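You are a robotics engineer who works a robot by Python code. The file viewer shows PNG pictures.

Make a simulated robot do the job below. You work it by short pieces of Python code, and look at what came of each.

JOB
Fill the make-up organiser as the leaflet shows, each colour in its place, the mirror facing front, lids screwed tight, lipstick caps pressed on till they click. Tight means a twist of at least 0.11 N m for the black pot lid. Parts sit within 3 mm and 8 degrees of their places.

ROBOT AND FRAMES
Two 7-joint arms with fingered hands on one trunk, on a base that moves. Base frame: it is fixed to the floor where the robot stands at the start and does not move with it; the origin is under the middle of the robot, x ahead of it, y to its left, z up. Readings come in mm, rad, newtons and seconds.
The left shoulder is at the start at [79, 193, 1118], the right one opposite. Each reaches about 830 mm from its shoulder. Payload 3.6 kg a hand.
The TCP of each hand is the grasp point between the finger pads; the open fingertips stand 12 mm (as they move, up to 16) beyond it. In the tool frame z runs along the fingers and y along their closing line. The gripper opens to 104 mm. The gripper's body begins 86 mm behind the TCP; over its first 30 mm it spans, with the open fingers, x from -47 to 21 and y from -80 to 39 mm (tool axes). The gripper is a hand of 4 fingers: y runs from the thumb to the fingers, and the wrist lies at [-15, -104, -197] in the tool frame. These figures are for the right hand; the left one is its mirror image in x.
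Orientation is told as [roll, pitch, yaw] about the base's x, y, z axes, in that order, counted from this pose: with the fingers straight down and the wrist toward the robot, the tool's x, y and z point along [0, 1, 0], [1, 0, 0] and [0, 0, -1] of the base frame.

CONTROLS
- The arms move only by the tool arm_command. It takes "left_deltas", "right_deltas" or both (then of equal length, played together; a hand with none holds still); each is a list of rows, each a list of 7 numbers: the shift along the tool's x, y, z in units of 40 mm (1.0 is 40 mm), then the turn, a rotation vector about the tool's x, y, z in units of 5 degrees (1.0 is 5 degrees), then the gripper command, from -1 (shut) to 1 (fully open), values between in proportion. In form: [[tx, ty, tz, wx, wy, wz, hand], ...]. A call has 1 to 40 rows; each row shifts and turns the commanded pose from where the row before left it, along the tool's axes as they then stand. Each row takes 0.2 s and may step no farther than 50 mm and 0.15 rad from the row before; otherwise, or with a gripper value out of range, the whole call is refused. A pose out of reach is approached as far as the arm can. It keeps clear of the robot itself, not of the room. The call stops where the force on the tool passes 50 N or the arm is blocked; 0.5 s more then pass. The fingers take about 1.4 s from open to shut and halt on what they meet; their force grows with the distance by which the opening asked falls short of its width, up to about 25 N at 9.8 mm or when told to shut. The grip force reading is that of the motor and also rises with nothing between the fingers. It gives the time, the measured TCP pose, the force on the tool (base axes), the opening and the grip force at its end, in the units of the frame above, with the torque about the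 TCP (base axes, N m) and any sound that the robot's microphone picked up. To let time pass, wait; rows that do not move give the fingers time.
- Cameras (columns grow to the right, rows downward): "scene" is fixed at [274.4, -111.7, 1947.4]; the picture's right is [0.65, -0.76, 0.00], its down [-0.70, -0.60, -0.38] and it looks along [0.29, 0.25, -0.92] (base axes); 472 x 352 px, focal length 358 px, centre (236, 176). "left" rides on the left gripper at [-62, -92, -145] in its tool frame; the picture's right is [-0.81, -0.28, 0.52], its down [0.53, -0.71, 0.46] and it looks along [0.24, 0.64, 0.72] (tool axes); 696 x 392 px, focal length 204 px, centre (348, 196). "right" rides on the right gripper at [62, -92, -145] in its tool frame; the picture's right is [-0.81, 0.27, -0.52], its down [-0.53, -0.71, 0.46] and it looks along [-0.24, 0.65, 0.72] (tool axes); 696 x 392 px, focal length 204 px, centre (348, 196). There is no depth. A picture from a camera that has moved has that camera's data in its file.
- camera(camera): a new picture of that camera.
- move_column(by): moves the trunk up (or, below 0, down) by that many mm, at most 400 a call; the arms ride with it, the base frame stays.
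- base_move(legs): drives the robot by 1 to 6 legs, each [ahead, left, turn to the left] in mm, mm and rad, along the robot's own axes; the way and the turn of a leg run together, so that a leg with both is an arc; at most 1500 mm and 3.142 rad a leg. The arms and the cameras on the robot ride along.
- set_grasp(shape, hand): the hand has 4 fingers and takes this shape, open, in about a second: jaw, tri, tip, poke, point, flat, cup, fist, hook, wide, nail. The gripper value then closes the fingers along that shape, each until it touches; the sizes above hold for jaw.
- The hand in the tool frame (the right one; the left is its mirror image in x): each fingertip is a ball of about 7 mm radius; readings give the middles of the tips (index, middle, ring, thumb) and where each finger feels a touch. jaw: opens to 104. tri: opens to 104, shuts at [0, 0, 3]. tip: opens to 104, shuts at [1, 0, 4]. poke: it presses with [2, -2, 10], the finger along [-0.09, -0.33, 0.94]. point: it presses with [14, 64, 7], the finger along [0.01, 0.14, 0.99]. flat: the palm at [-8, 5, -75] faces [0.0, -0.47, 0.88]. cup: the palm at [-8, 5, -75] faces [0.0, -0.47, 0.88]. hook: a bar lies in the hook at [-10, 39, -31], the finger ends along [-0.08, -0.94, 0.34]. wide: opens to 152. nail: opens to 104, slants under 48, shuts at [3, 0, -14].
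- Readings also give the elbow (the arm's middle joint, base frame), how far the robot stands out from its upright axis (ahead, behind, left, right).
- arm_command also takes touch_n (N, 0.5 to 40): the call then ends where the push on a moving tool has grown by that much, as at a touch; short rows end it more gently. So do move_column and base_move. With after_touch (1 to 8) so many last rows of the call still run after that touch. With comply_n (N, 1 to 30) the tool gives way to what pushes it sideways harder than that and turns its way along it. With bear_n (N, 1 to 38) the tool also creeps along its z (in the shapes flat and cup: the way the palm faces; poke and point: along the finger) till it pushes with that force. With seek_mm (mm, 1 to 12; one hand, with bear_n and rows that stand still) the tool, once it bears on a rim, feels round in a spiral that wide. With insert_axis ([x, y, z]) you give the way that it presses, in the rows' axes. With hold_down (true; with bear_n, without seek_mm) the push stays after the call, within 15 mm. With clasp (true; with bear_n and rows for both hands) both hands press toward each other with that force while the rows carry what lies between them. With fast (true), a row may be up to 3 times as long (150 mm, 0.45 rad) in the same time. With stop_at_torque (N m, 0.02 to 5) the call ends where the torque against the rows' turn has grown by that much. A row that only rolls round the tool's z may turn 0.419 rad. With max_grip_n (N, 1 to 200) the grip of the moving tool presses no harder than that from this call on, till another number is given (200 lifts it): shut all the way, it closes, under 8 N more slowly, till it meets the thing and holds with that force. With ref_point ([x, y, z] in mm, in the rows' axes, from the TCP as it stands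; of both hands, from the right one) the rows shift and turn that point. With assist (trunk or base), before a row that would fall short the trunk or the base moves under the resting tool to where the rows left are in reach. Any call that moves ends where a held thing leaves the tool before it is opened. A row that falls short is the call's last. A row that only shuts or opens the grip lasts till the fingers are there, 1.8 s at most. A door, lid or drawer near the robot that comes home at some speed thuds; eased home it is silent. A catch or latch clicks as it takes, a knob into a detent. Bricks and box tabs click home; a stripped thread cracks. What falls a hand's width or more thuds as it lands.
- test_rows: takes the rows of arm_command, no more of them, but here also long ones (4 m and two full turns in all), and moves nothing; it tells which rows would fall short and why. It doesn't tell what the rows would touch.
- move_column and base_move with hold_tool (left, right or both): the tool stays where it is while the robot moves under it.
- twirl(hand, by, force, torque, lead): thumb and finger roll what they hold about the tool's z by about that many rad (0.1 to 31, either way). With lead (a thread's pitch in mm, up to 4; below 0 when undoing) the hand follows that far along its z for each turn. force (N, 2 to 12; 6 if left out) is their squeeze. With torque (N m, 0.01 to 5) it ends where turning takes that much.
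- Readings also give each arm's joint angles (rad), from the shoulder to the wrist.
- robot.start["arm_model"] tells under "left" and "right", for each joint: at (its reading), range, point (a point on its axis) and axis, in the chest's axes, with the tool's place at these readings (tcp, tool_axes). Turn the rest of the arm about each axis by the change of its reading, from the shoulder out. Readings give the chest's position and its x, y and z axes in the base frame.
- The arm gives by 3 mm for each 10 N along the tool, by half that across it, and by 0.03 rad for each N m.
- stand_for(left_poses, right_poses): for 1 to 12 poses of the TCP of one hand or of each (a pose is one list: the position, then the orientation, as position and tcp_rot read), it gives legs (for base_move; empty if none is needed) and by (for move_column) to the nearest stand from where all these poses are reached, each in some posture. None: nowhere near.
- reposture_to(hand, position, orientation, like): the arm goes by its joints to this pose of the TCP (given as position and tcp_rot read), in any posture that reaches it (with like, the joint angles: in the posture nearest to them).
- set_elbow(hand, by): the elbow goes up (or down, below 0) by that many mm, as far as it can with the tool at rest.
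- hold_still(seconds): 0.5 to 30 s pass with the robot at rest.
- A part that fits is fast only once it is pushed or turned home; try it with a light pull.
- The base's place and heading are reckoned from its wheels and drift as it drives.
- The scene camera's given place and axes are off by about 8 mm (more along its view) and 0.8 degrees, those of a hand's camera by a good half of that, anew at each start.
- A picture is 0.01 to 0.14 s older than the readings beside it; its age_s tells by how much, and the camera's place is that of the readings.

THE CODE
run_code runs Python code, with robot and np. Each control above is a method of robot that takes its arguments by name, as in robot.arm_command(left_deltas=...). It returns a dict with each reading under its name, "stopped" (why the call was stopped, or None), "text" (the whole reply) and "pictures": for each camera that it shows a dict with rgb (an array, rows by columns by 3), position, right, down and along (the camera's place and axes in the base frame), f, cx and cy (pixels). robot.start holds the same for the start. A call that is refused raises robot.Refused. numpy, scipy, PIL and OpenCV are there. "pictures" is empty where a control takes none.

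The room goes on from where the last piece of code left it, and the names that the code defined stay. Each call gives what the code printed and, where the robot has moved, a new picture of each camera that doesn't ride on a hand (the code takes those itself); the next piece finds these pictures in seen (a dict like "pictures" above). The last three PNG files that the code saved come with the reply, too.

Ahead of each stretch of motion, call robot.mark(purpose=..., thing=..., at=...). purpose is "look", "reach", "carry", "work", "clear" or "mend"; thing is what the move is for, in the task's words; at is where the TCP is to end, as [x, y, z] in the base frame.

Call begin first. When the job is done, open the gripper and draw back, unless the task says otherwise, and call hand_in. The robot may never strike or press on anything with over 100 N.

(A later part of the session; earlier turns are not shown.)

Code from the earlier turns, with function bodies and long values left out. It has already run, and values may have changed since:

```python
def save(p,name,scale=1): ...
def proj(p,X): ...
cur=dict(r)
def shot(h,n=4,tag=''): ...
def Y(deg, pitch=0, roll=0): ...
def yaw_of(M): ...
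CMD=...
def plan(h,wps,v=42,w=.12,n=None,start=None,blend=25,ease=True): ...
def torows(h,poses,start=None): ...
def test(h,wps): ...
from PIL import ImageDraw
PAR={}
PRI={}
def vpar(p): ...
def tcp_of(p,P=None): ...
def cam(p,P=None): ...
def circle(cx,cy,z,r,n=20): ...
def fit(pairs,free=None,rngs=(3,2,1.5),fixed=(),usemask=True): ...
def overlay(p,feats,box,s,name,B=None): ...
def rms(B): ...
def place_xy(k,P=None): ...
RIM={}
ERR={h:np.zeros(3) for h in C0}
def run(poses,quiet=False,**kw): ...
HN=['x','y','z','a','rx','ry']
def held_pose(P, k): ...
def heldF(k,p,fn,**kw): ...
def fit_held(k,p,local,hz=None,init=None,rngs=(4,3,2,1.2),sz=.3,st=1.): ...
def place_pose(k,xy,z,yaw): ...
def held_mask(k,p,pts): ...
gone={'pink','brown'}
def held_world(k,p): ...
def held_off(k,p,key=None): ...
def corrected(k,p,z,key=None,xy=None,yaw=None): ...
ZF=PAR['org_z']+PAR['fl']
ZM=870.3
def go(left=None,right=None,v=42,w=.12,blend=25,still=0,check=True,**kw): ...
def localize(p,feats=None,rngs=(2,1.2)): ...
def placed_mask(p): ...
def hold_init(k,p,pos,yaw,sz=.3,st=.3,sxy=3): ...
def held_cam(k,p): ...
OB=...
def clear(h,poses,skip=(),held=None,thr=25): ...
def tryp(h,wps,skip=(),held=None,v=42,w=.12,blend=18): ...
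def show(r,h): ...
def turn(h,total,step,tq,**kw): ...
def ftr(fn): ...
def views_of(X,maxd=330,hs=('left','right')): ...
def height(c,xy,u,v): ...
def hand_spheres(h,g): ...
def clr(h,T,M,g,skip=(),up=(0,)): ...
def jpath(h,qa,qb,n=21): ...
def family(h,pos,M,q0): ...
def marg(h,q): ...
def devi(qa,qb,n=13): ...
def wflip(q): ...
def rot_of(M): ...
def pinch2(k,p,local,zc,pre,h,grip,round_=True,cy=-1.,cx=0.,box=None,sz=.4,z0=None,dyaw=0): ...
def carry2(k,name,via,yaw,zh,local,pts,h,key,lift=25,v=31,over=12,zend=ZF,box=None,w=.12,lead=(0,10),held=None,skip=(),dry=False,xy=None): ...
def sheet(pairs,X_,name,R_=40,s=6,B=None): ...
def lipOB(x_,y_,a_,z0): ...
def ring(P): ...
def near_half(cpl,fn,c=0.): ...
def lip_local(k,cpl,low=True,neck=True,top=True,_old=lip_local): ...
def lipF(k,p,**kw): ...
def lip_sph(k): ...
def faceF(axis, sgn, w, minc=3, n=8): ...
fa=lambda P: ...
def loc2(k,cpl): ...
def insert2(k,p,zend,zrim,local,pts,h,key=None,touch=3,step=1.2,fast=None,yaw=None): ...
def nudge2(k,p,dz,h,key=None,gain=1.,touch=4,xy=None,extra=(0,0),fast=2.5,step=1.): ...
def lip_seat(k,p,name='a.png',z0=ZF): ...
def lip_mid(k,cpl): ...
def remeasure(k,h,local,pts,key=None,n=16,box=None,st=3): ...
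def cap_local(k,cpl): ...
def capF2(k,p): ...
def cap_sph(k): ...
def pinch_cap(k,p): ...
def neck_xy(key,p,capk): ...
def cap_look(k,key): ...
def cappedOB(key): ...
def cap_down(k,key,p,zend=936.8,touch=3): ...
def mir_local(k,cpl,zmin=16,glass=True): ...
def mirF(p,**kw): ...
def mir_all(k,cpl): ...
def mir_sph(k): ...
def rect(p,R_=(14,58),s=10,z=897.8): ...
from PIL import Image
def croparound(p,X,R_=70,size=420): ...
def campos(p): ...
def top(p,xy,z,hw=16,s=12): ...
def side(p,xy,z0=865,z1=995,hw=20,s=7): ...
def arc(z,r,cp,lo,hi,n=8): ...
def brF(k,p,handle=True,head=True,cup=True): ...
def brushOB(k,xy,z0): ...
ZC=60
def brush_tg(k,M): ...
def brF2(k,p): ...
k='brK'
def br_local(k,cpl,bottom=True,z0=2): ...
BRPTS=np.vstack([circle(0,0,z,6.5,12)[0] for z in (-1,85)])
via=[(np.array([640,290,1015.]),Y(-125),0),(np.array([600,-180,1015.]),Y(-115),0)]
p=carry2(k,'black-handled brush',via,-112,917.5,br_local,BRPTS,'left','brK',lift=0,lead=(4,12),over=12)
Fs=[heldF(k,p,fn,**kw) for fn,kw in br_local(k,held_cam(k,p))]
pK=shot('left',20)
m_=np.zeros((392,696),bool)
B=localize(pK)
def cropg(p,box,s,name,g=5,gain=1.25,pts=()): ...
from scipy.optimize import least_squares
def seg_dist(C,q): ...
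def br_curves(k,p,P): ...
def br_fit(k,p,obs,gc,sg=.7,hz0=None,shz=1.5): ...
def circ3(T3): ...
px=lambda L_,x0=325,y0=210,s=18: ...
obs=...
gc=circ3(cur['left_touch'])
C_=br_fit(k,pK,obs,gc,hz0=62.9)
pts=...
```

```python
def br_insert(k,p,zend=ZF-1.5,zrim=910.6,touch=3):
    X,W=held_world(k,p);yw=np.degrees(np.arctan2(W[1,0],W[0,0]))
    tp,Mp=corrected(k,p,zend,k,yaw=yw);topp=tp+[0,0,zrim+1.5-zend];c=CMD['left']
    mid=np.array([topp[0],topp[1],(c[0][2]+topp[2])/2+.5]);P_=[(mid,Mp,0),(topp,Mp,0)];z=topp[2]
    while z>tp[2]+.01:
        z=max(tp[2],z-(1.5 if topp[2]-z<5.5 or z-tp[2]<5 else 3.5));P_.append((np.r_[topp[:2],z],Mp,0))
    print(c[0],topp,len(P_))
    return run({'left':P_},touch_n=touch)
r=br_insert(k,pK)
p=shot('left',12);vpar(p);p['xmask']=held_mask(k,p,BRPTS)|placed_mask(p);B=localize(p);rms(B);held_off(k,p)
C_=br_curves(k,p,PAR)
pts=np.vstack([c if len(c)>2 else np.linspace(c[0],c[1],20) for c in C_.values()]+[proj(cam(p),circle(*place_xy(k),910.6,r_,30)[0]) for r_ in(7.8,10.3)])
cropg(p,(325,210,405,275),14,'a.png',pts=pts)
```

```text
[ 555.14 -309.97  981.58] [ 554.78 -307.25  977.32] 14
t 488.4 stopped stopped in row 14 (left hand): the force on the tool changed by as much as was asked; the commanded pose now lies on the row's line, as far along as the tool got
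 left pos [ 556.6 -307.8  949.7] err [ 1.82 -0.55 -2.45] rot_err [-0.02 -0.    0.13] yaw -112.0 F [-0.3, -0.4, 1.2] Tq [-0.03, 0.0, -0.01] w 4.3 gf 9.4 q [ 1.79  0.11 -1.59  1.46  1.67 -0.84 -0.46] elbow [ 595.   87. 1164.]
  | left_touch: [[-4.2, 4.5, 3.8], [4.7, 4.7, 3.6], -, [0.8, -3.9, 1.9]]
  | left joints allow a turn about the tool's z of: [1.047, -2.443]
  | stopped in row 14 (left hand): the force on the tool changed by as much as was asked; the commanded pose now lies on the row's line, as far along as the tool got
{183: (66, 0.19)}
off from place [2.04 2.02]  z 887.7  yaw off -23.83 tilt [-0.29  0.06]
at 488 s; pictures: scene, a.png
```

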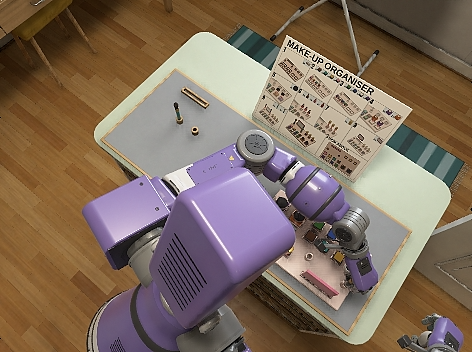

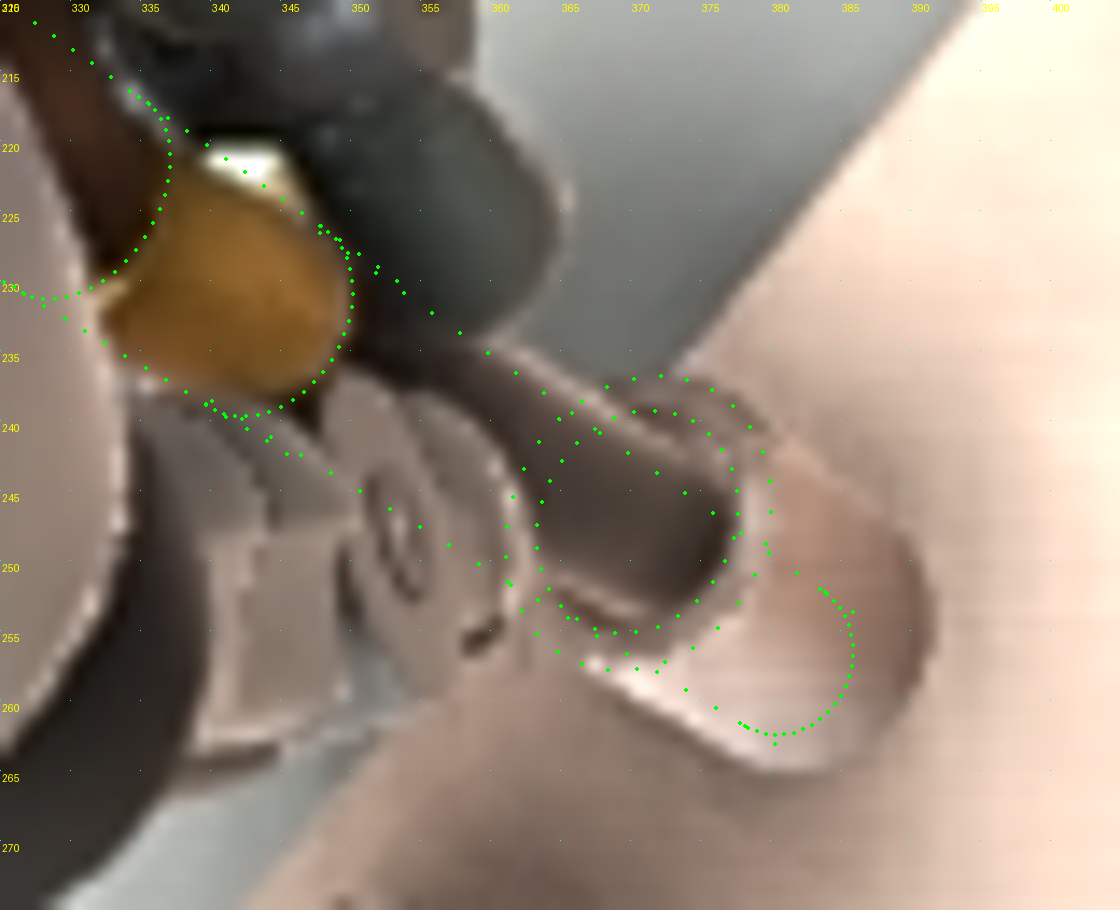

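```python
OB['brK']=brushOB('brK',place_xy('brK'),ZF+1)
c=CMD['left'][0].copy();Mc=CMD['left'][1]
ofs=np.r_[place_xy('brK')-tcp_of(p)[0][:2],0];print(ofs)
up=c+[ofs[0],ofs[1]+0,0]*np.array(1.0)
P_=[(c,Mc,40),(c+[0,0,7],Mc,50),(c+ofs*.6+[0,0,28],Mc,52),(c+ofs+[0,0,55],Mc,52),(c+ofs+[0,0,80],Mc,52)]
clear('left',[(a+np.r_[ERR['left']],b,g) for a,b,g in P_][1:])
robot.mark(purpose='clear',thing='black-handled brush',at=list(P_[-1][0]))
r=run({'left':P_})
pB=shot('left',8);vpar(pB);pB['xmask']=placed_mask(pB);B=localize(pB);rms(B)
save(pB,'full.png',2)
Image.fromarray(side(pB,place_xy('brK'),880,1010)).save('br.png')
```

```text
[-2.12 -3.43  0.  ]
clearance {'brK': (6.5, 'curl', 0)}
t 490.9 stopped None
 left pos [ 554.3 -310.8 1028.3] err [ 1.64 -0.13 -3.85] rot_err [ 0.12 -0.12  0.08] yaw -112.0 F [0.1, 0.0, 0.1] Tq [0.0, 0.02, 0.01] w 51.6 gf 0.0 q [ 1.93  0.11 -1.51  1.49  1.74 -0.94 -0.38] elbow [ 599.   84. 1203.]
  | left joints allow a turn about the tool's z of: [1.047, -2.443]
{184: (87, 0.19)}
Traceback (most recent call last):
  File "code222", line 11, in <module>
    Image.fromarray(side(pB,place_xy('brK'),880,1010)).save('br.png')
                    ~~~~^^^^^^^^^^^^^^^^^^^^^^^^^^^^^
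  File "code204", line 21, in side
    r_=int((z1-z)*s); im[r_,::6]=(0,255,0); cv2.putText(im,str(z),(0,r_-2),cv2.FONT_HERSHEY_SIMPLEX,0.45,(255,0,0),1)
                      ~~^^^^^^^^
IndexError: index 910 is out of bounds for axis 0 with size 910
at 491 s; pictures: scene, full.png
```

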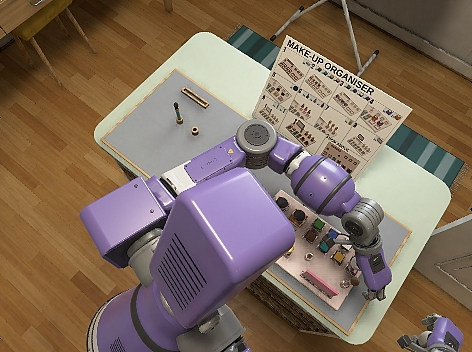

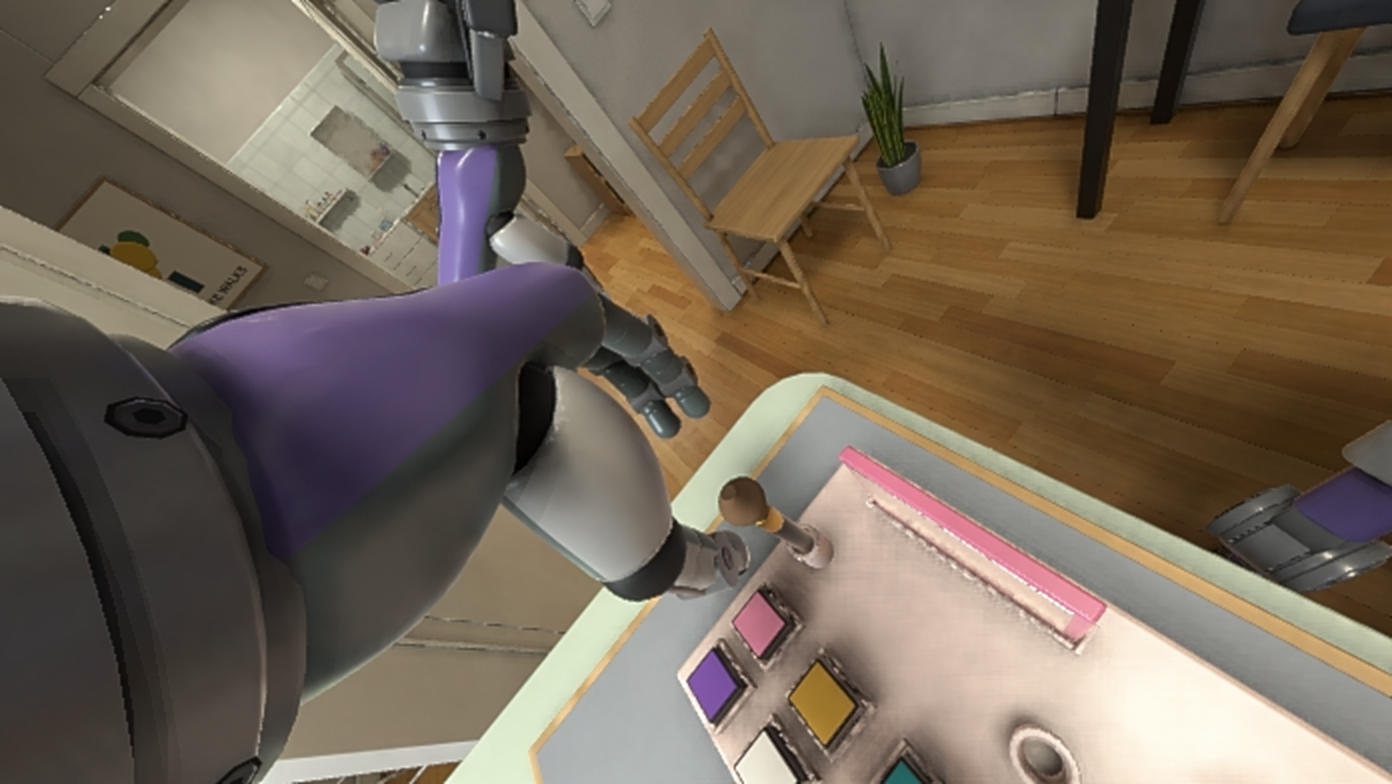

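```python
Image.fromarray(side(pB,place_xy('brK'),881,1011)).save('br.png')
k='brT'
for yw in (-90,-100): print(yw,clr('left',np.array([*place_xy(k),ZF+63]),Y(yw,0,0),46,up=(0,20,40,60,80)))
M=Y(-105);tg=brush_tg(k,M)+[0,2.2,2]
wps=[(np.array([585,-200,1045.]),Y(-110),44),(tg+[-5,-70,98],M,38),(tg+[0,0,78],M,38),(tg+[0,0,25],M,38),(tg,M,30)]
P_=tryp('left',wps)
pk=np.array([*place_xy(k),ZF+ZC+3.4+30])
test('left',wps+[(tg+[0,0,50],M,0),(np.array([610,0,1020.]),M,0),(pk+[10,20,30],Y(-92),0),(pk,Y(-92),0),(pk-[0,0,32],Y(-92),0),(pk+[0,0,60],Y(-92),0),(np.array([503,-250,1000.]),Y(-178),0)])
```

```text
-90 (18.3, 'lred', 'thumb')
-100 (17.4, 'mirror', 'index')
clearance {'brK': (23.0, 'middle', 1), 'brT': (6.7, 'middle', 21)}
22 every row is in reach
left fingertips at the last pose, as now bent (base frame): [[628.0, 401.0, 929.0], [645.0, 397.0, 929.0], [671.0, 431.0, 989.0], [654.0, 464.0, 930.0]]
left every row is in reach
left fingertips at the last pose, as now bent (base frame): [[472.0, -243.0, 994.0], [472.0, -261.0, 994.0], [513.0, -275.0, 1054.0], [539.0, -249.0, 995.0]]
at 491 s; pictures: scene, br.png
```

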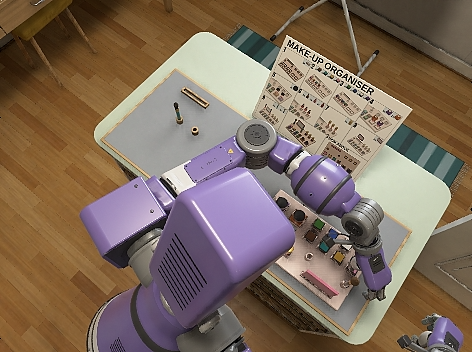

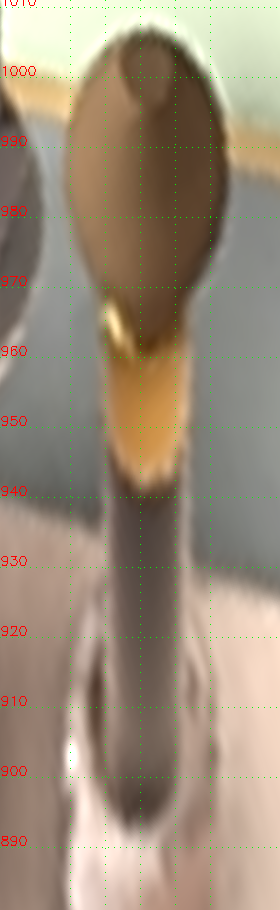

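```python
robot.mark(purpose='reach',thing='teal-handled brush',at=list(brush_tg(k,M)))
r=go(left=wps,blend=18)
p=shot('left',12);vpar(p);print(tcp_of(p)[0]-tg,cur['left_fingertips'])
old=(PAR[k+'_x'],PAR[k+'_y'])
PRI[k+'_x']=(old[0],3);PRI[k+'_y']=(old[1],3)
Fs=brF2(k,p)
B,sd=fit([(p,F) for F in Fs],free=[k+'_x',k+'_y'],rngs=(4,3,2,1.2),usemask=False)
print(old,PAR[k+'_x'],PAR[k+'_y'],sd)
T_,M_=tcp_of(p);print(M_.T@(np.array([PAR[k+'_x'],PAR[k+'_y'],ZM+ZC])-T_))
overlay(p,Fs+brF(k,p,head=False),(320,195,410,285),10,'a.png',B)
```

```text
t 495.8 stopped None
 left pos [646.2 432.5 931.5] err [ 0.87  1.71 -4.2 ] rot_err [-0.12  0.21  0.15] yaw -104.9 F [0.0, -0.3, -0.8] Tq [0.0, -0.02, 0.01] w 30.9 gf 0.1 q [ 1.48  1.51 -1.38  1.07  2.26 -1.61 -2.09] elbow [ 422.  447. 1204.]
  | left joints allow a turn about the tool's z of: [1.222, -1.571]
[-0.02  1.25 -5.83] [[-9.1, 22.0, 3.9], [9.2, 20.8, 2.6], [24.5, -7.3, -55.9], [0.2, -19.7, 2.0]]
(np.float64(645.3288903155567), np.float64(428.5855670950143)) 644.0416318705275 430.0679204114021 {'brT_x': np.float64(0.07021817770379578), 'brT_y': np.float64(0.13051996523701992)}
[-0.72  2.23 -0.42]
at 496 s; pictures: scene, a.png
```

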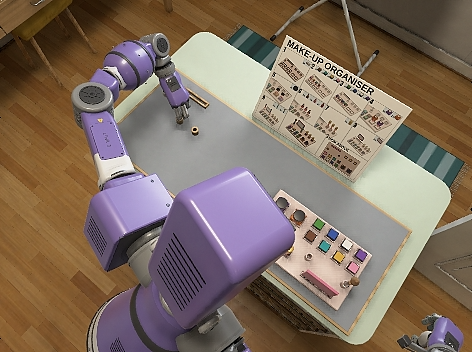

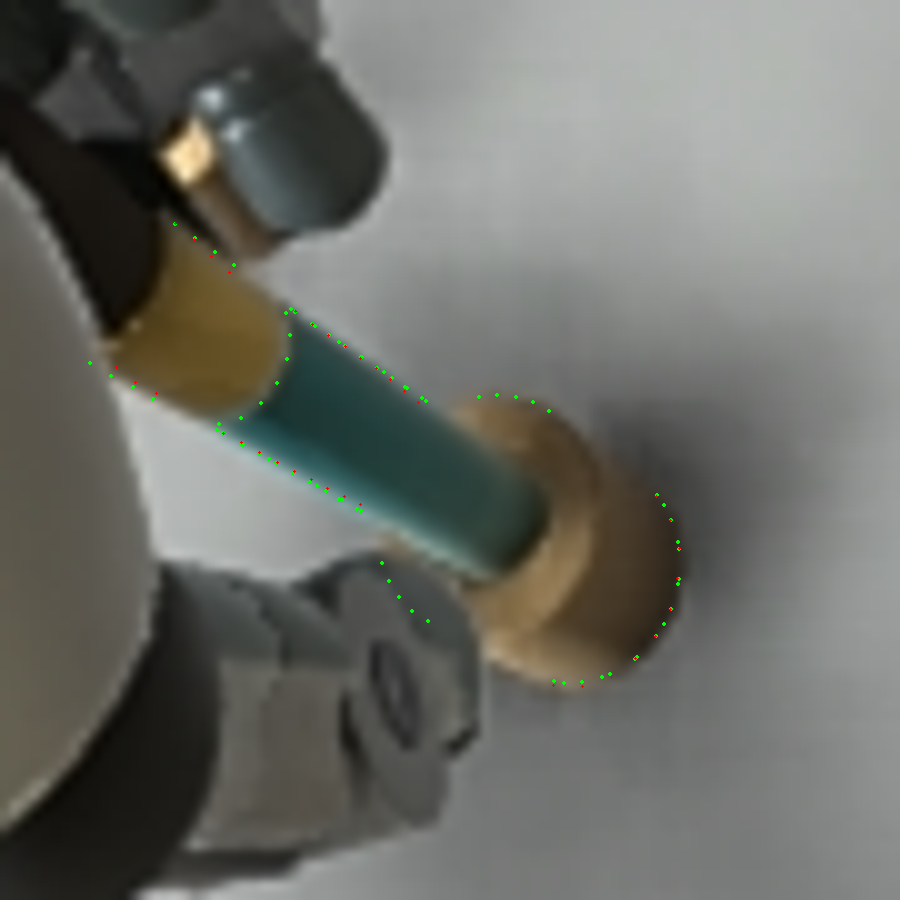

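```python
T_,M_=tcp_of(p);d=np.array([PAR[k+'_x'],PAR[k+'_y'],ZM+57.5])-(T_+M_@np.array([0.2,.6,3.4]));print(d)
c=CMD['left'];q=c[0]+d
r=run({'left':[(q,c[1],20),(q,c[1],0)]},max_grip_n=12)
p=shot('left',10);vpar(p);print(cur['left_fingertips'],tcp_of(p)[0])
gone.add(k);OB.pop(k,None)
hold_init(k,p,(PAR[k+'_x'],PAR[k+'_y'],ZM),yaw_of(tcp_of(p)[1]),sz=.3,st=1.5);PRI[k+'_ha']=(PAR[k+'_ha'],.01)
print([round(PAR[k+'_h'+n],2) for n in HN])
ok=sum(t is not None for t in cur['left_touch'])>=3
if ok:
    c=CMD['left'];q=c[0].copy()
    robot.mark(purpose='carry',thing='teal-handled brush',at=list(np.r_[place_xy('brT'),ZF+62]))
    r=run({'left':[(q+[0,0,z],c[1],0) for z in (0.5,3,8,15,23,33,42)]})
    p=shot('left',10);vpar(p);print(cur['left_fingertips'],tcp_of(p)[0])
    PRI[k+'_hrx']=(0,3);PRI[k+'_hry']=(0,3)
    Fs,B=fit_held(k,p,br_local(k,held_cam(k,p)),rngs=(3,2,1.2))
    overlay(p,Fs+brF(k,p,handle=False,head=False),(320,195,410,285),10,'a.png',B)
```

```text
[-1.3  -1.33  1.32]
t 497.5 stopped None
 left pos [645.4 429.9 934.3] err [ 1.37  0.44 -2.72] rot_err [-0.01  0.18  0.15] yaw -104.9 F [-0.4, 0.1, -0.1] Tq [0.0, -0.02, 0.02] w 4.5 gf 8.3 q [ 1.48  1.52 -1.37  1.1   2.26 -1.6  -2.08] elbow [ 418.  449. 1204.]
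  | left_touch: [[-3.8, 3.9, 4.2], [6.1, 4.8, 3.9], -, [0.4, -3.7, 3.5]]
  | left joints allow a turn about the tool's z of: [1.222, -2.443]
[[-8.3, 6.1, 4.0], [8.4, 8.8, 4.1], [24.7, -7.3, -57.1], [-1.2, -9.6, 3.3]] [643.9  429.8  932.25]
[0.18, -0.38, 61.95, 0.0, 0.07, 0.11]
t 499.3 stopped None
 left pos [644.2 429.  977.4] err [ 0.17 -0.46 -1.62] rot_err [-0.01  0.18  0.15] yaw -104.9 F [-0.3, 0.8, -0.3] Tq [0.01, 0.0, 0.0] w 4.1 gf 8.8 q [ 1.54  1.56 -1.3   1.15  2.22 -1.69 -2.  ] elbow [ 406.  453. 1215.]
  | left_touch: [[-3.7, 4.4, 3.7], [4.9, 6.0, 4.2], -, [0.5, -4.4, 2.9]]
  | left joints allow a turn about the tool's z of: [1.222, -1.745]
[[-8.3, 6.1, 4.0], [8.4, 8.8, 4.1], [25.0, -3.9, -66.1], [-1.2, -9.6, 3.3]] [643.77 429.14 975.72]
brT in hand: x -0.59(0.16) y 0.82(0.21) z 62.01(0.30) a 0.00(0.01) rx 0.63(2.29) ry -2.00(1.51) n 27 res 0.27
at 499 s; pictures: scene, a.png
```

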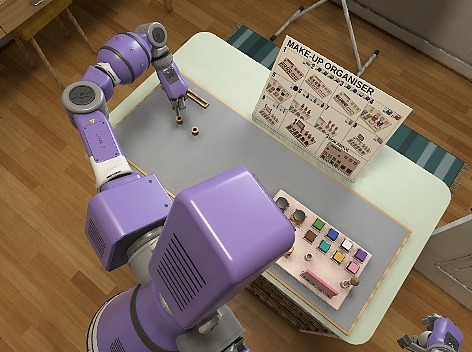

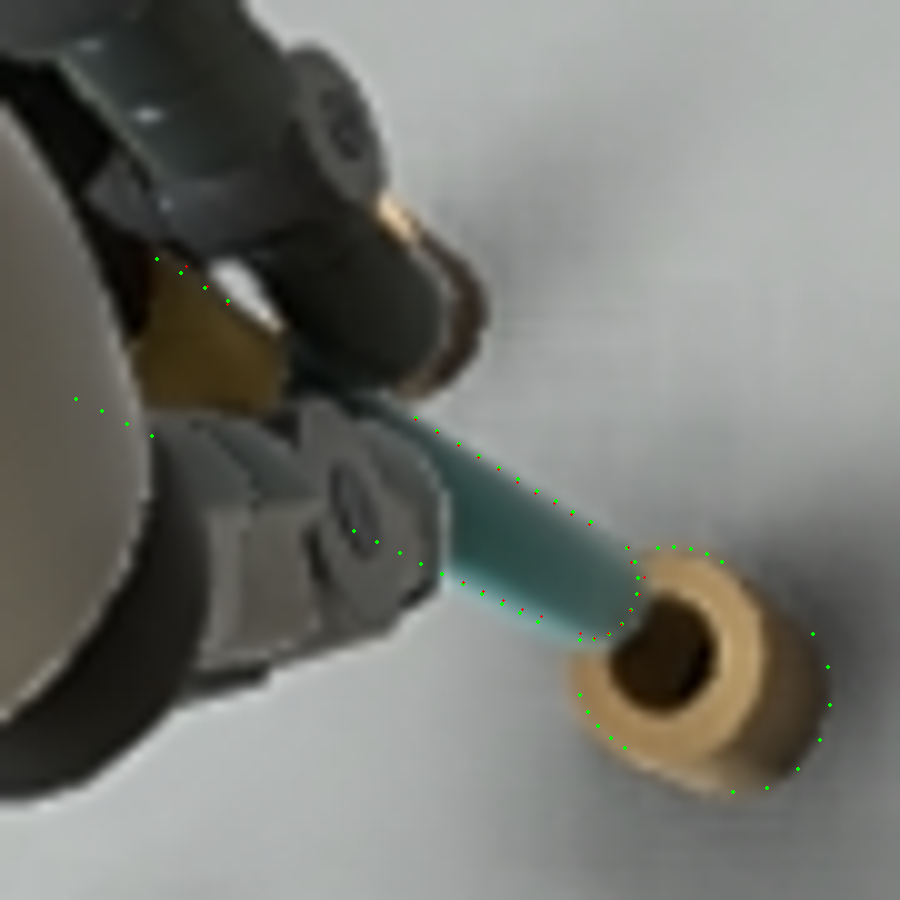

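```python
PAR[k+'_hrx']=0.;PAR[k+'_hry']=0.;PAR[k+'_hx']=0.;PAR[k+'_hy']=0.
via=[(np.array([636,340,1012.]),Y(-105),0),(np.array([585,-90,1018.]),Y(-95),0)]
tp,Mp=carry2(k,'teal-handled brush',via,-93,917.5,br_local,BRPTS,'left',k,lift=0,dry=True,lead=(4,12),over=12)
hs=(np.array([[0,0,z] for z in np.linspace(-45,57,12)]),np.full(12,7.),11)
P_=tryp('left',via+[(tp+[4,12,12],Mp,0),(tp,Mp,0)],v=31,blend=14,held=hs)
```

```text
clearance {'cupT': (24.2, 'held', 0), 's_brT': (6.1, 'held', 22)}
23 every row is in reach
left fingertips at the last pose, as now bent (base frame): [[543.0, -191.0, 974.0], [561.0, -195.0, 974.0], [578.0, -182.0, 1044.0], [552.0, -175.0, 975.0]]
at 499 s; pictures: scene
```

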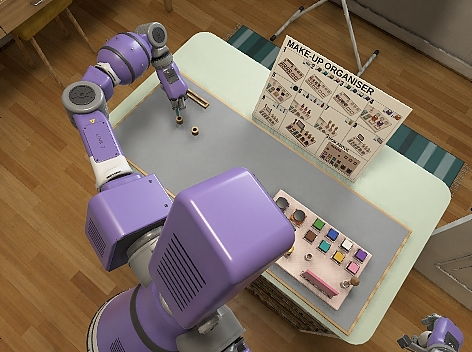

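```python
r=go(left=via+[(tp+[4,12,12],Mp,0),(tp,Mp,0)],blend=14,v=31,still=1)
pK=shot('left',20);vpar(pK);pK['xmask']=held_mask(k,pK,BRPTS)|placed_mask(pK)
B=localize(pK,rngs=(3,2,1.2));rms(B);print([round(float(PAR[f"v{pK['id']}_{a}{k_}"]),2) for a in'tr' for k_ in range(3)],tcp_of(pK)[0])
cropg(pK,(325,210,405,275),18,'a.png')
print(cur['left_fingertips'],cur.get('left_touch'))
```

```text
t 504.3 stopped None
 left pos [ 552.2 -185.3  978.5] err [ 1.43 -0.37 -2.21] rot_err [ 0.04 -0.29  0.12] yaw -92.9 F [0.7, -0.5, -0.6] Tq [0.03, -0.01, 0.0] w 5.5 gf 8.9 q [ 1.71  0.49 -1.43  2.02  1.26 -1.04  0.16] elbow [ 597.  204. 1151.]
  | left_touch: [[-4.1, 4.9, 2.6], [6.4, 5.9, 4.5], -, [0.8, -3.8, 2.9]]
  | left joints allow a turn about the tool's z of: [3.142, -2.618]
{188: (86, 0.13)}
[0.62, 0.99, 1.14, 0.75, -1.67, -0.52] [ 551.84 -184.61  978.03]
[[-8.6, 6.0, 2.6], [8.4, 8.8, 4.1], [25.0, -3.9, -66.1], [-0.1, -8.8, 1.7]] [[-4.1, 4.9, 2.6], [6.4, 5.9, 4.5], None, [0.8, -3.8, 2.9]]
at 504 s; pictures: scene, a.png
```

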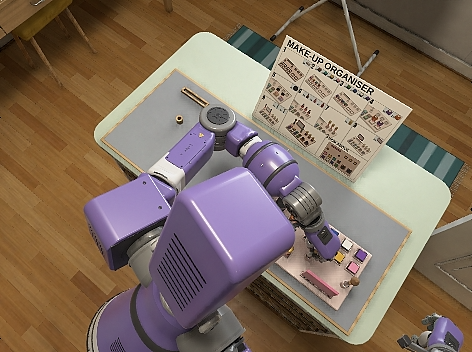

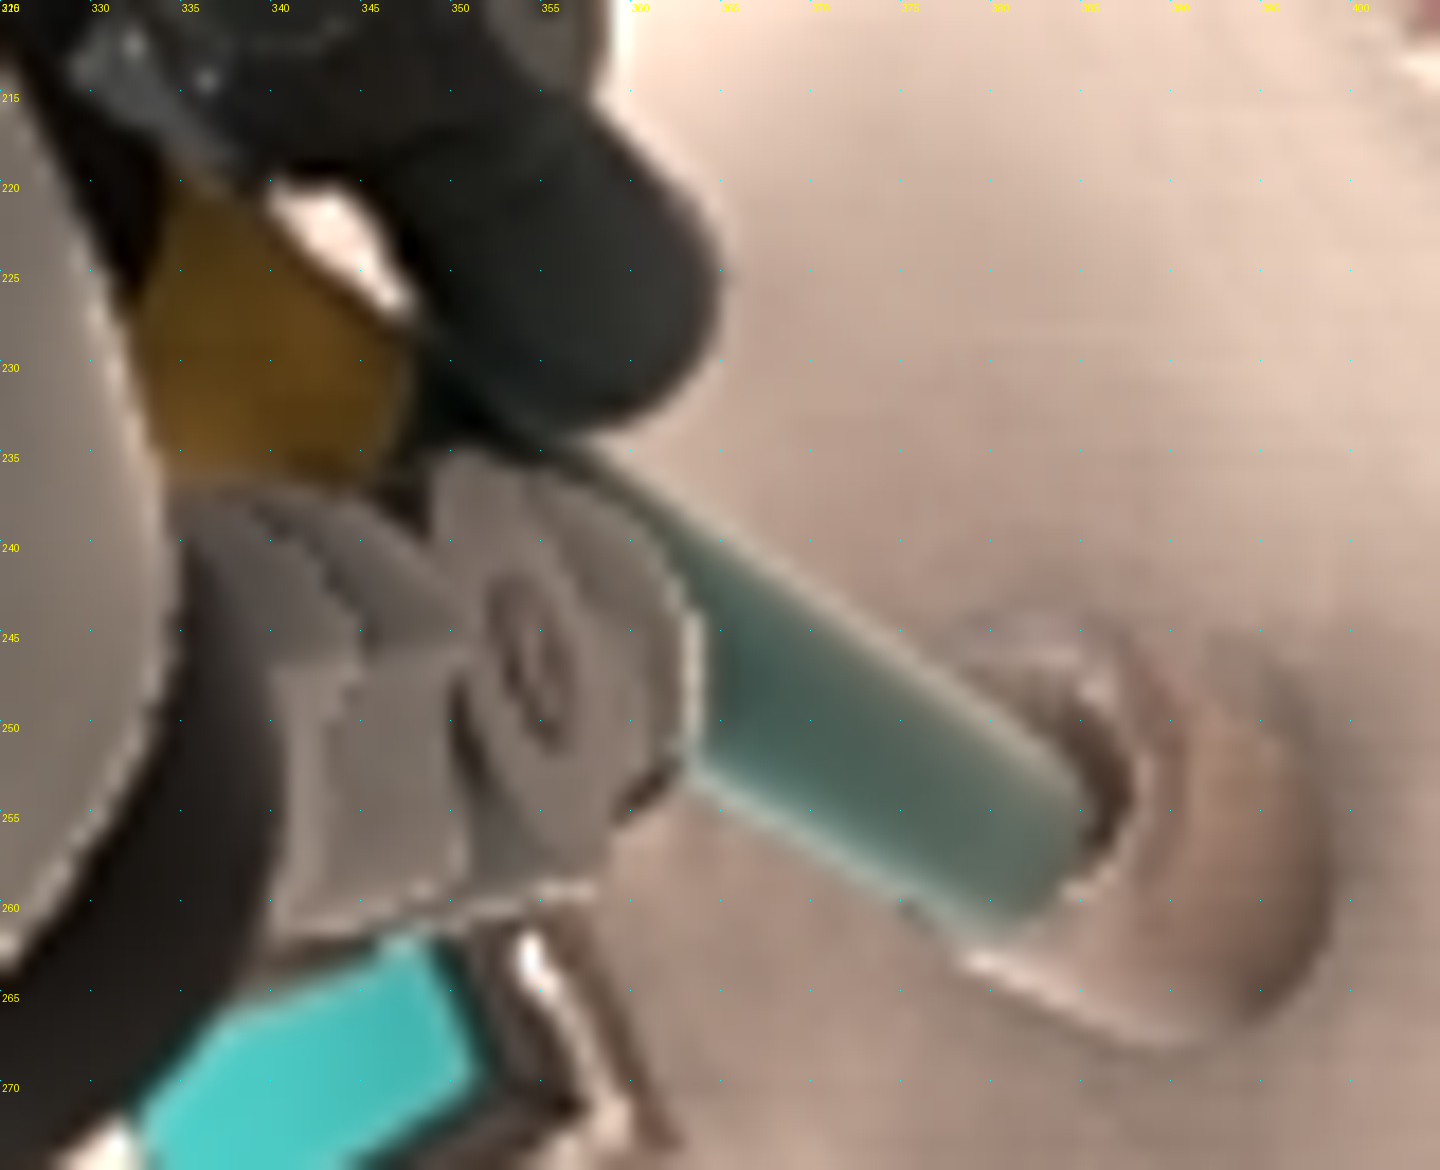

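```python
obs={'h':px([(660,492),(800,583),(920,662),(1040,742),(720,805),(820,860),(930,920)]),'bot':px([(1085,790),(1088,840),(1065,895),(1020,935)]),
     'f0':px([(415,370),(400,440),(372,485)]),'f':px([(300,243),(370,300)])}
gc=circ3(cur['left_touch']);print(gc)
C_=br_fit(k,pK,obs,(gc+[.3,1.3])/2,hz0=62.0,shz=.8)
pts=np.vstack([c if len(c)>2 else np.linspace(c[0],c[1],20) for c in C_.values()]+[proj(cam(pK),circle(*place_xy(k),910.6,r_,30)[0]) for r_ in(7.8,10.3)])
cropg(pK,(325,210,405,275),14,'a.png',pts=pts)
X_,W_=held_world(k,pK);yw=np.degrees(np.arctan2(W_[1,0],W_[0,0]));tp_,Mp_=place_pose(k,place_xy(k),ZF,yw)
print(clr('left',tp_,Mp_,12,skip=('s_brT',)),clr('left',tp_,Mp_,44,up=(0,20,40,60)))
```

```text
[1.35 2.31]
fit [-1.   -3.05 61.83  4.32 -2.28] sd [0.24 0.31 0.61 0.34 0.25] 
res [ 0.4  0.6  0.7  0.6 -1.2 -0.9 -0.5  0.7 -0.1 -0.6  0.1  0.2 -0.  -0.1  0.5 -0.9  0.7 -0.6 -0.2]
off from place [0.69 4.71]  z 916.2  yaw off -4.93 tilt [ 1.63 -4.5 ]
(21.0, 'mirror', 'index') (15.3, 'lred', 'thumb')
at 504 s; pictures: a.png
```

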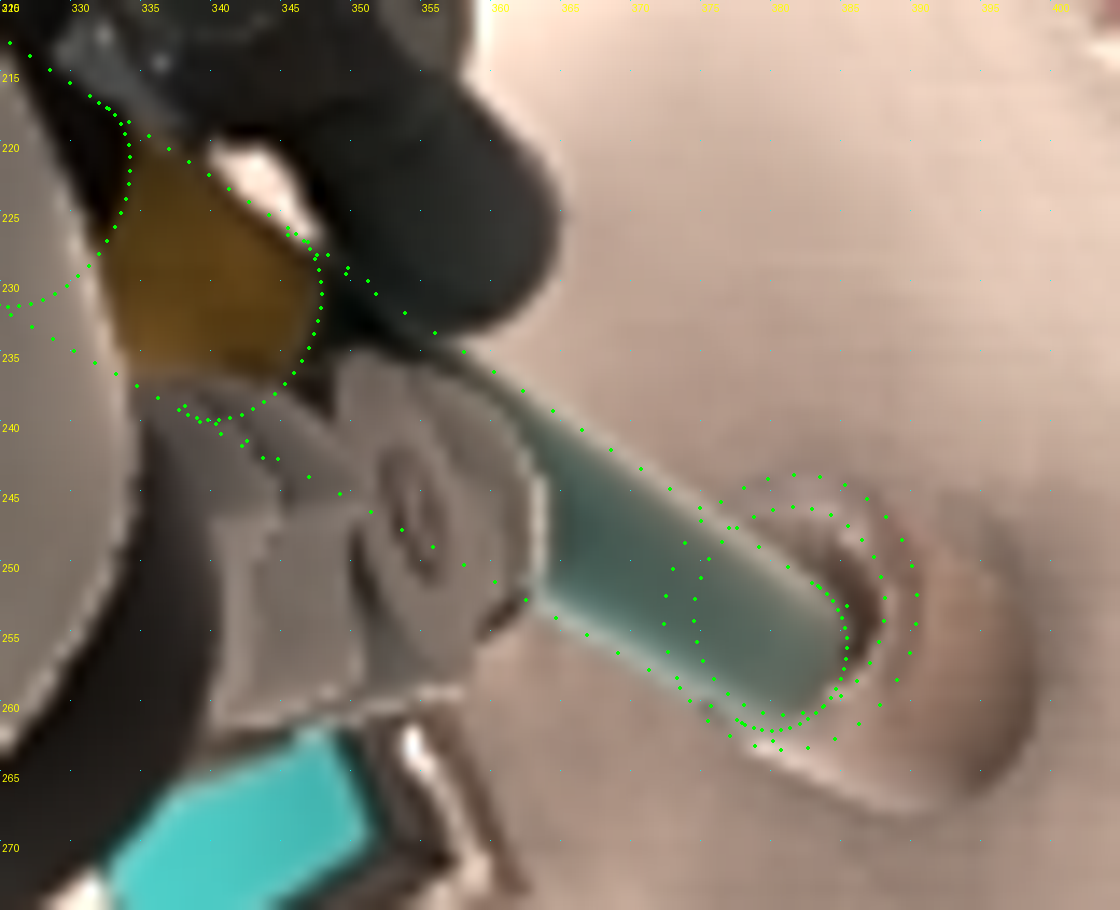

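```python
r=br_insert(k,pK)
p=shot('left',12);vpar(p);p['xmask']=held_mask(k,p,BRPTS)|placed_mask(p);B=localize(p);rms(B);held_off(k,p)
C_=br_curves(k,p,PAR)
pts=np.vstack([c if len(c)>2 else np.linspace(c[0],c[1],20) for c in C_.values()]+[proj(cam(p),circle(*place_xy(k),910.6,r_,30)[0]) for r_ in(7.8,10.3)])
cropg(p,(325,210,405,275),14,'a.png',pts=pts)
```

```text
[ 550.77 -184.93  980.71] [ 548.32 -184.78  976.66] 14
t 507.5 stopped stopped in row 14 (left hand): the force on the tool changed by as much as was asked; the commanded pose now lies on the row's line, as far along as the tool got
 left pos [ 550.6 -184.4  949.1] err [ 2.28  0.38 -2.68] rot_err [0.23 0.08 0.2 ] yaw -92.9 F [-0.2, 0.4, -0.1] Tq [0.03, 0.0, 0.02] w 4.7 gf 9.7 q [ 1.62  0.54 -1.46  2.05  1.13 -0.93  0.16] elbow [ 588.  223. 1128.]
  | left_touch: [[-2.4, 3.9, 3.2], [7.5, 5.9, 3.4], -, [1.0, -2.9, 3.5]]
  | left joints allow a turn about the tool's z of: [3.142, -2.443]
  | stopped in row 14 (left hand): the force on the tool changed by as much as was asked; the commanded pose now lies on the row's line, as far along as the tool got
{189: (64, 0.16)}
off from place [0.43 0.44]  z 887.0  yaw off -4.96 tilt [ 0.35 -0.13]
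at 508 s; pictures: scene, a.png
```

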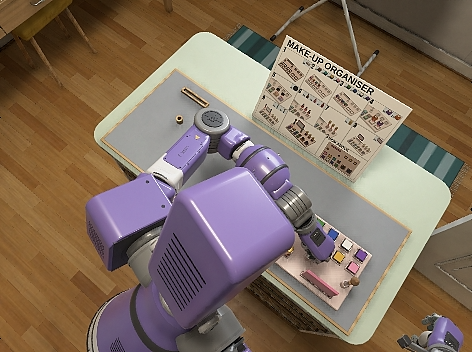

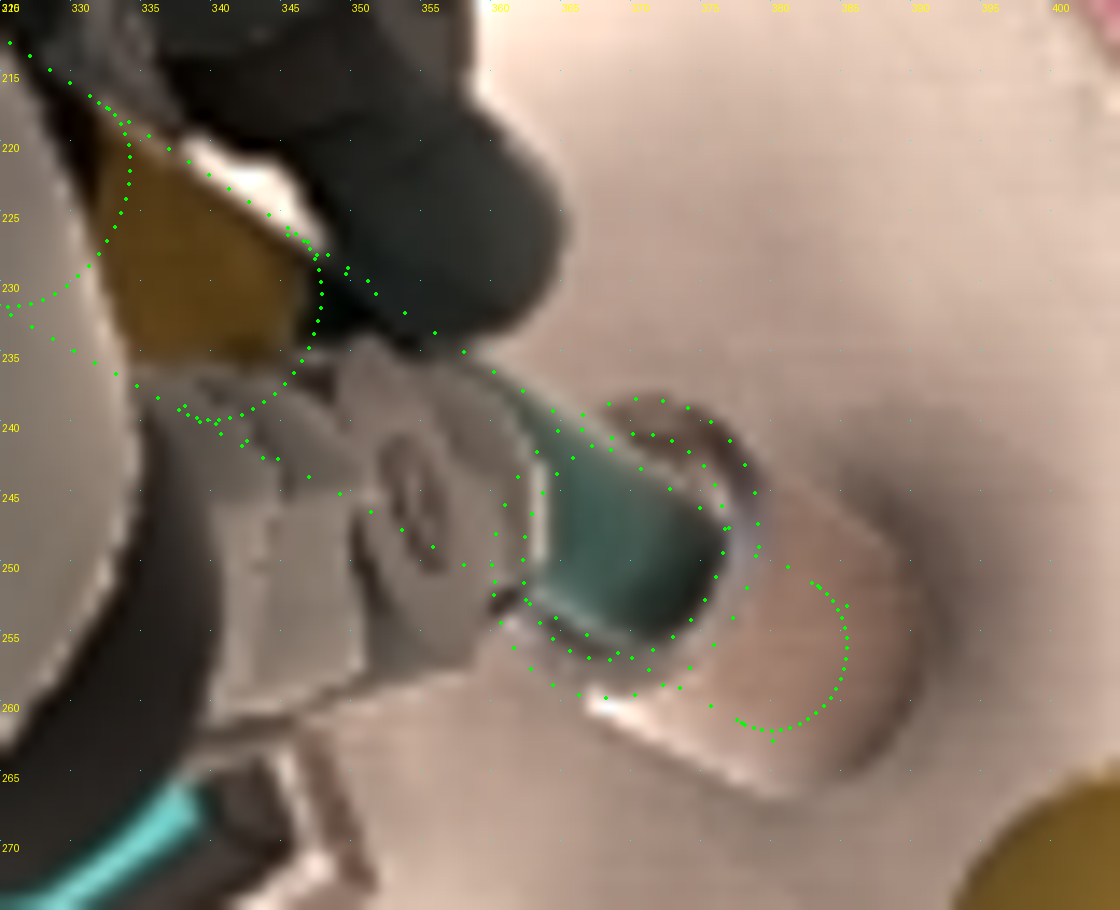

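```python
OB['brT']=brushOB('brT',place_xy('brT'),ZF+1)
c=CMD['left'][0].copy();Mc=CMD['left'][1]
ofs=np.r_[place_xy('brT')-tcp_of(p)[0][:2],0];print(ofs)
P_=[(c,Mc,34),(c+[0,0,7],Mc,44),(c+ofs*.6+[0,0,28],Mc,46),(c+ofs+[0,0,55],Mc,46),(c+ofs+[0,0,80],Mc,50)]
clear('left',[(a+np.r_[ERR['left']],b,g) for a,b,g in P_][1:])
robot.mark(purpose='clear',thing='teal-handled brush',at=list(P_[-1][0]))
r=run({'left':P_})
pB2=shot('left',12);vpar(pB2);pB2['xmask']=placed_mask(pB2);B=localize(pB2);rms(B)
save(pB2,'full.png',2)
Image.fromarray(np.concatenate([side(pB2,place_xy(k_),881,1011) for k_ in('brT','brK')],1)).save('br.png')
```

```text
[ 0.57 -1.98  0.  ]
clearance {'lred': (17.4, 'thumb', 0), 'mirror': (21.4, 'index', 0), 'brT': (9.1, 'curl', 0)}
t 510.0 stopped None
 left pos [ 549.  -187.8 1028.4] err [ 0.11 -1.04 -3.38] rot_err [0.23 0.08 0.2 ] yaw -92.9 F [0.5, -0.5, 0.0] Tq [0.01, 0.01, -0.02] w 48.5 gf 0.1 q [ 1.76  0.52 -1.35  2.09  1.3  -1.06  0.2 ] elbow [ 600.  212. 1165.]
  | left joints allow a turn about the tool's z of: [3.142, -2.618]
{190: (137, 0.11)}
at 510 s; pictures: scene, full.png, br.png
```

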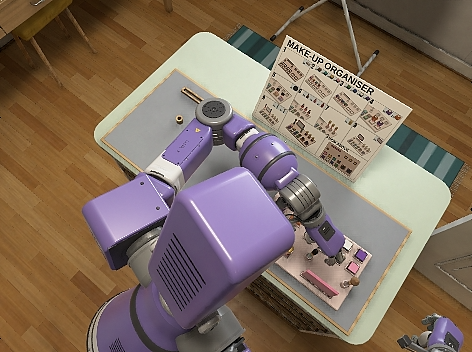

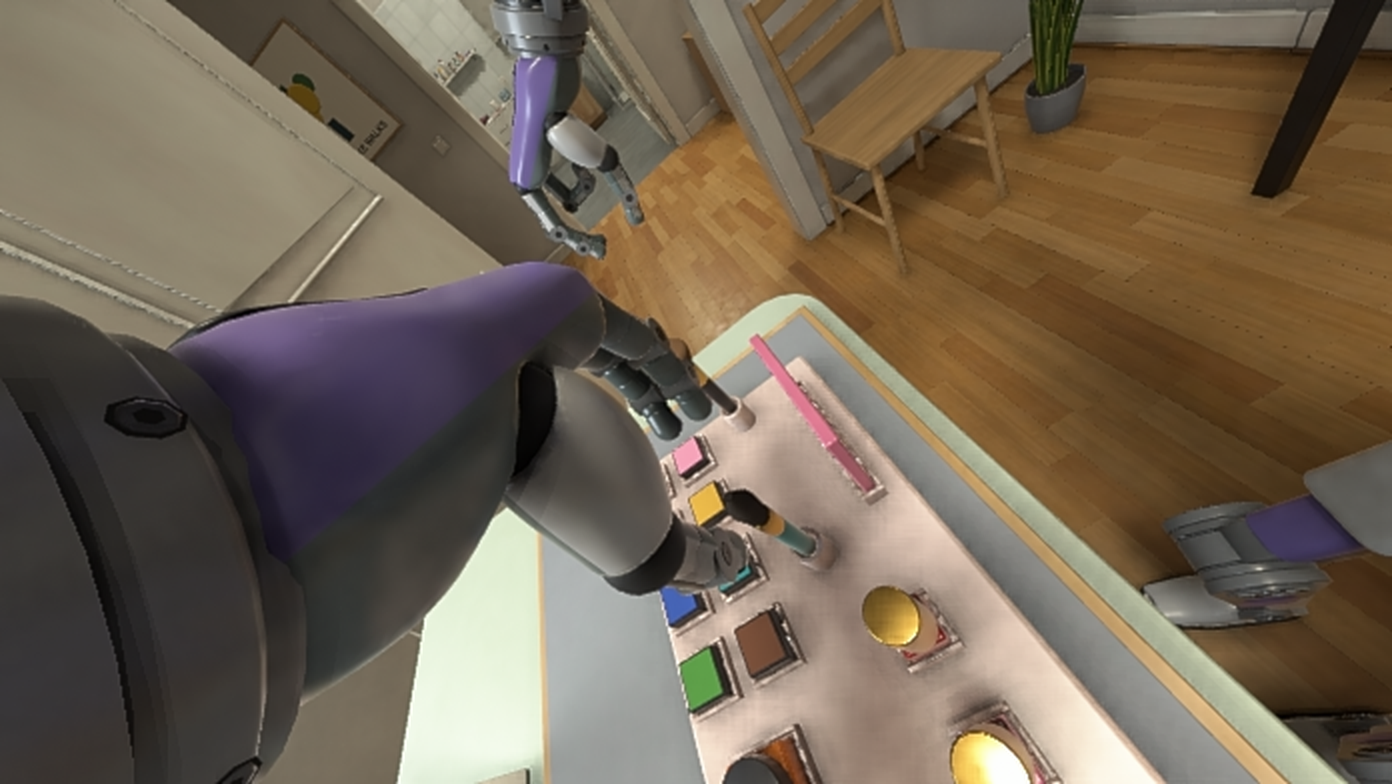

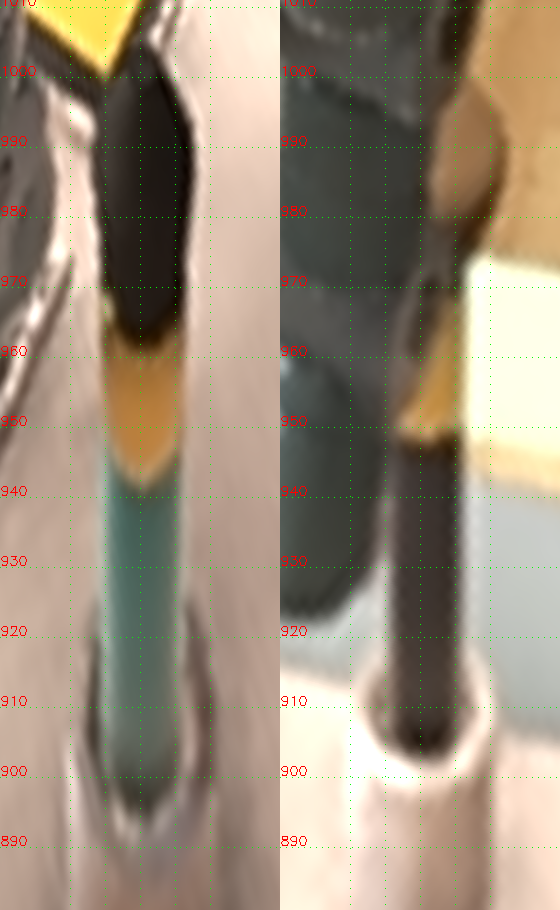

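```python
fin=np.array([540,110,1070.])
wps=[(np.array([546,-130,1055.]),Y(-85),60),(fin,Y(-50),90)]
P_=plan('left',wps,42,.12,blend=25);clear('left',P_)
t_=robot.test_rows(left_deltas=torows('left',P_))['text'];print(t_[:200])
if 'every row is in reach' in t_:
    robot.mark(purpose='clear',thing='make-up organiser',at=list(fin))
    r=go(left=wps)
pF=shot('left',20);pFR=shot('right',20);pSc=shot('scene',20)
def big(p,box,s,name):
    Image.fromarray(np.clip(p['rgb'],0,255).astype(np.uint8)).crop(box).resize(((box[2]-box[0])*s,(box[3]-box[1])*s),Image.LANCZOS).save(name)
big(pF,(320,80,560,280),6,'a.png');big(pSc,(230,20,440,330),4,'b.png');save(pFR,'c.png',2)
```

```text
clearance {}
left hand would fall short: row 6, 7, 8 (row 6: joint 4 at its end (1 is at the shoulder); short by 41.0 mm and 0.105 rad; the last pose is in reach with the trunk moved by -150.0 mm; with assist the
at 510 s; pictures: scene, a.png, b.png, c.png
```

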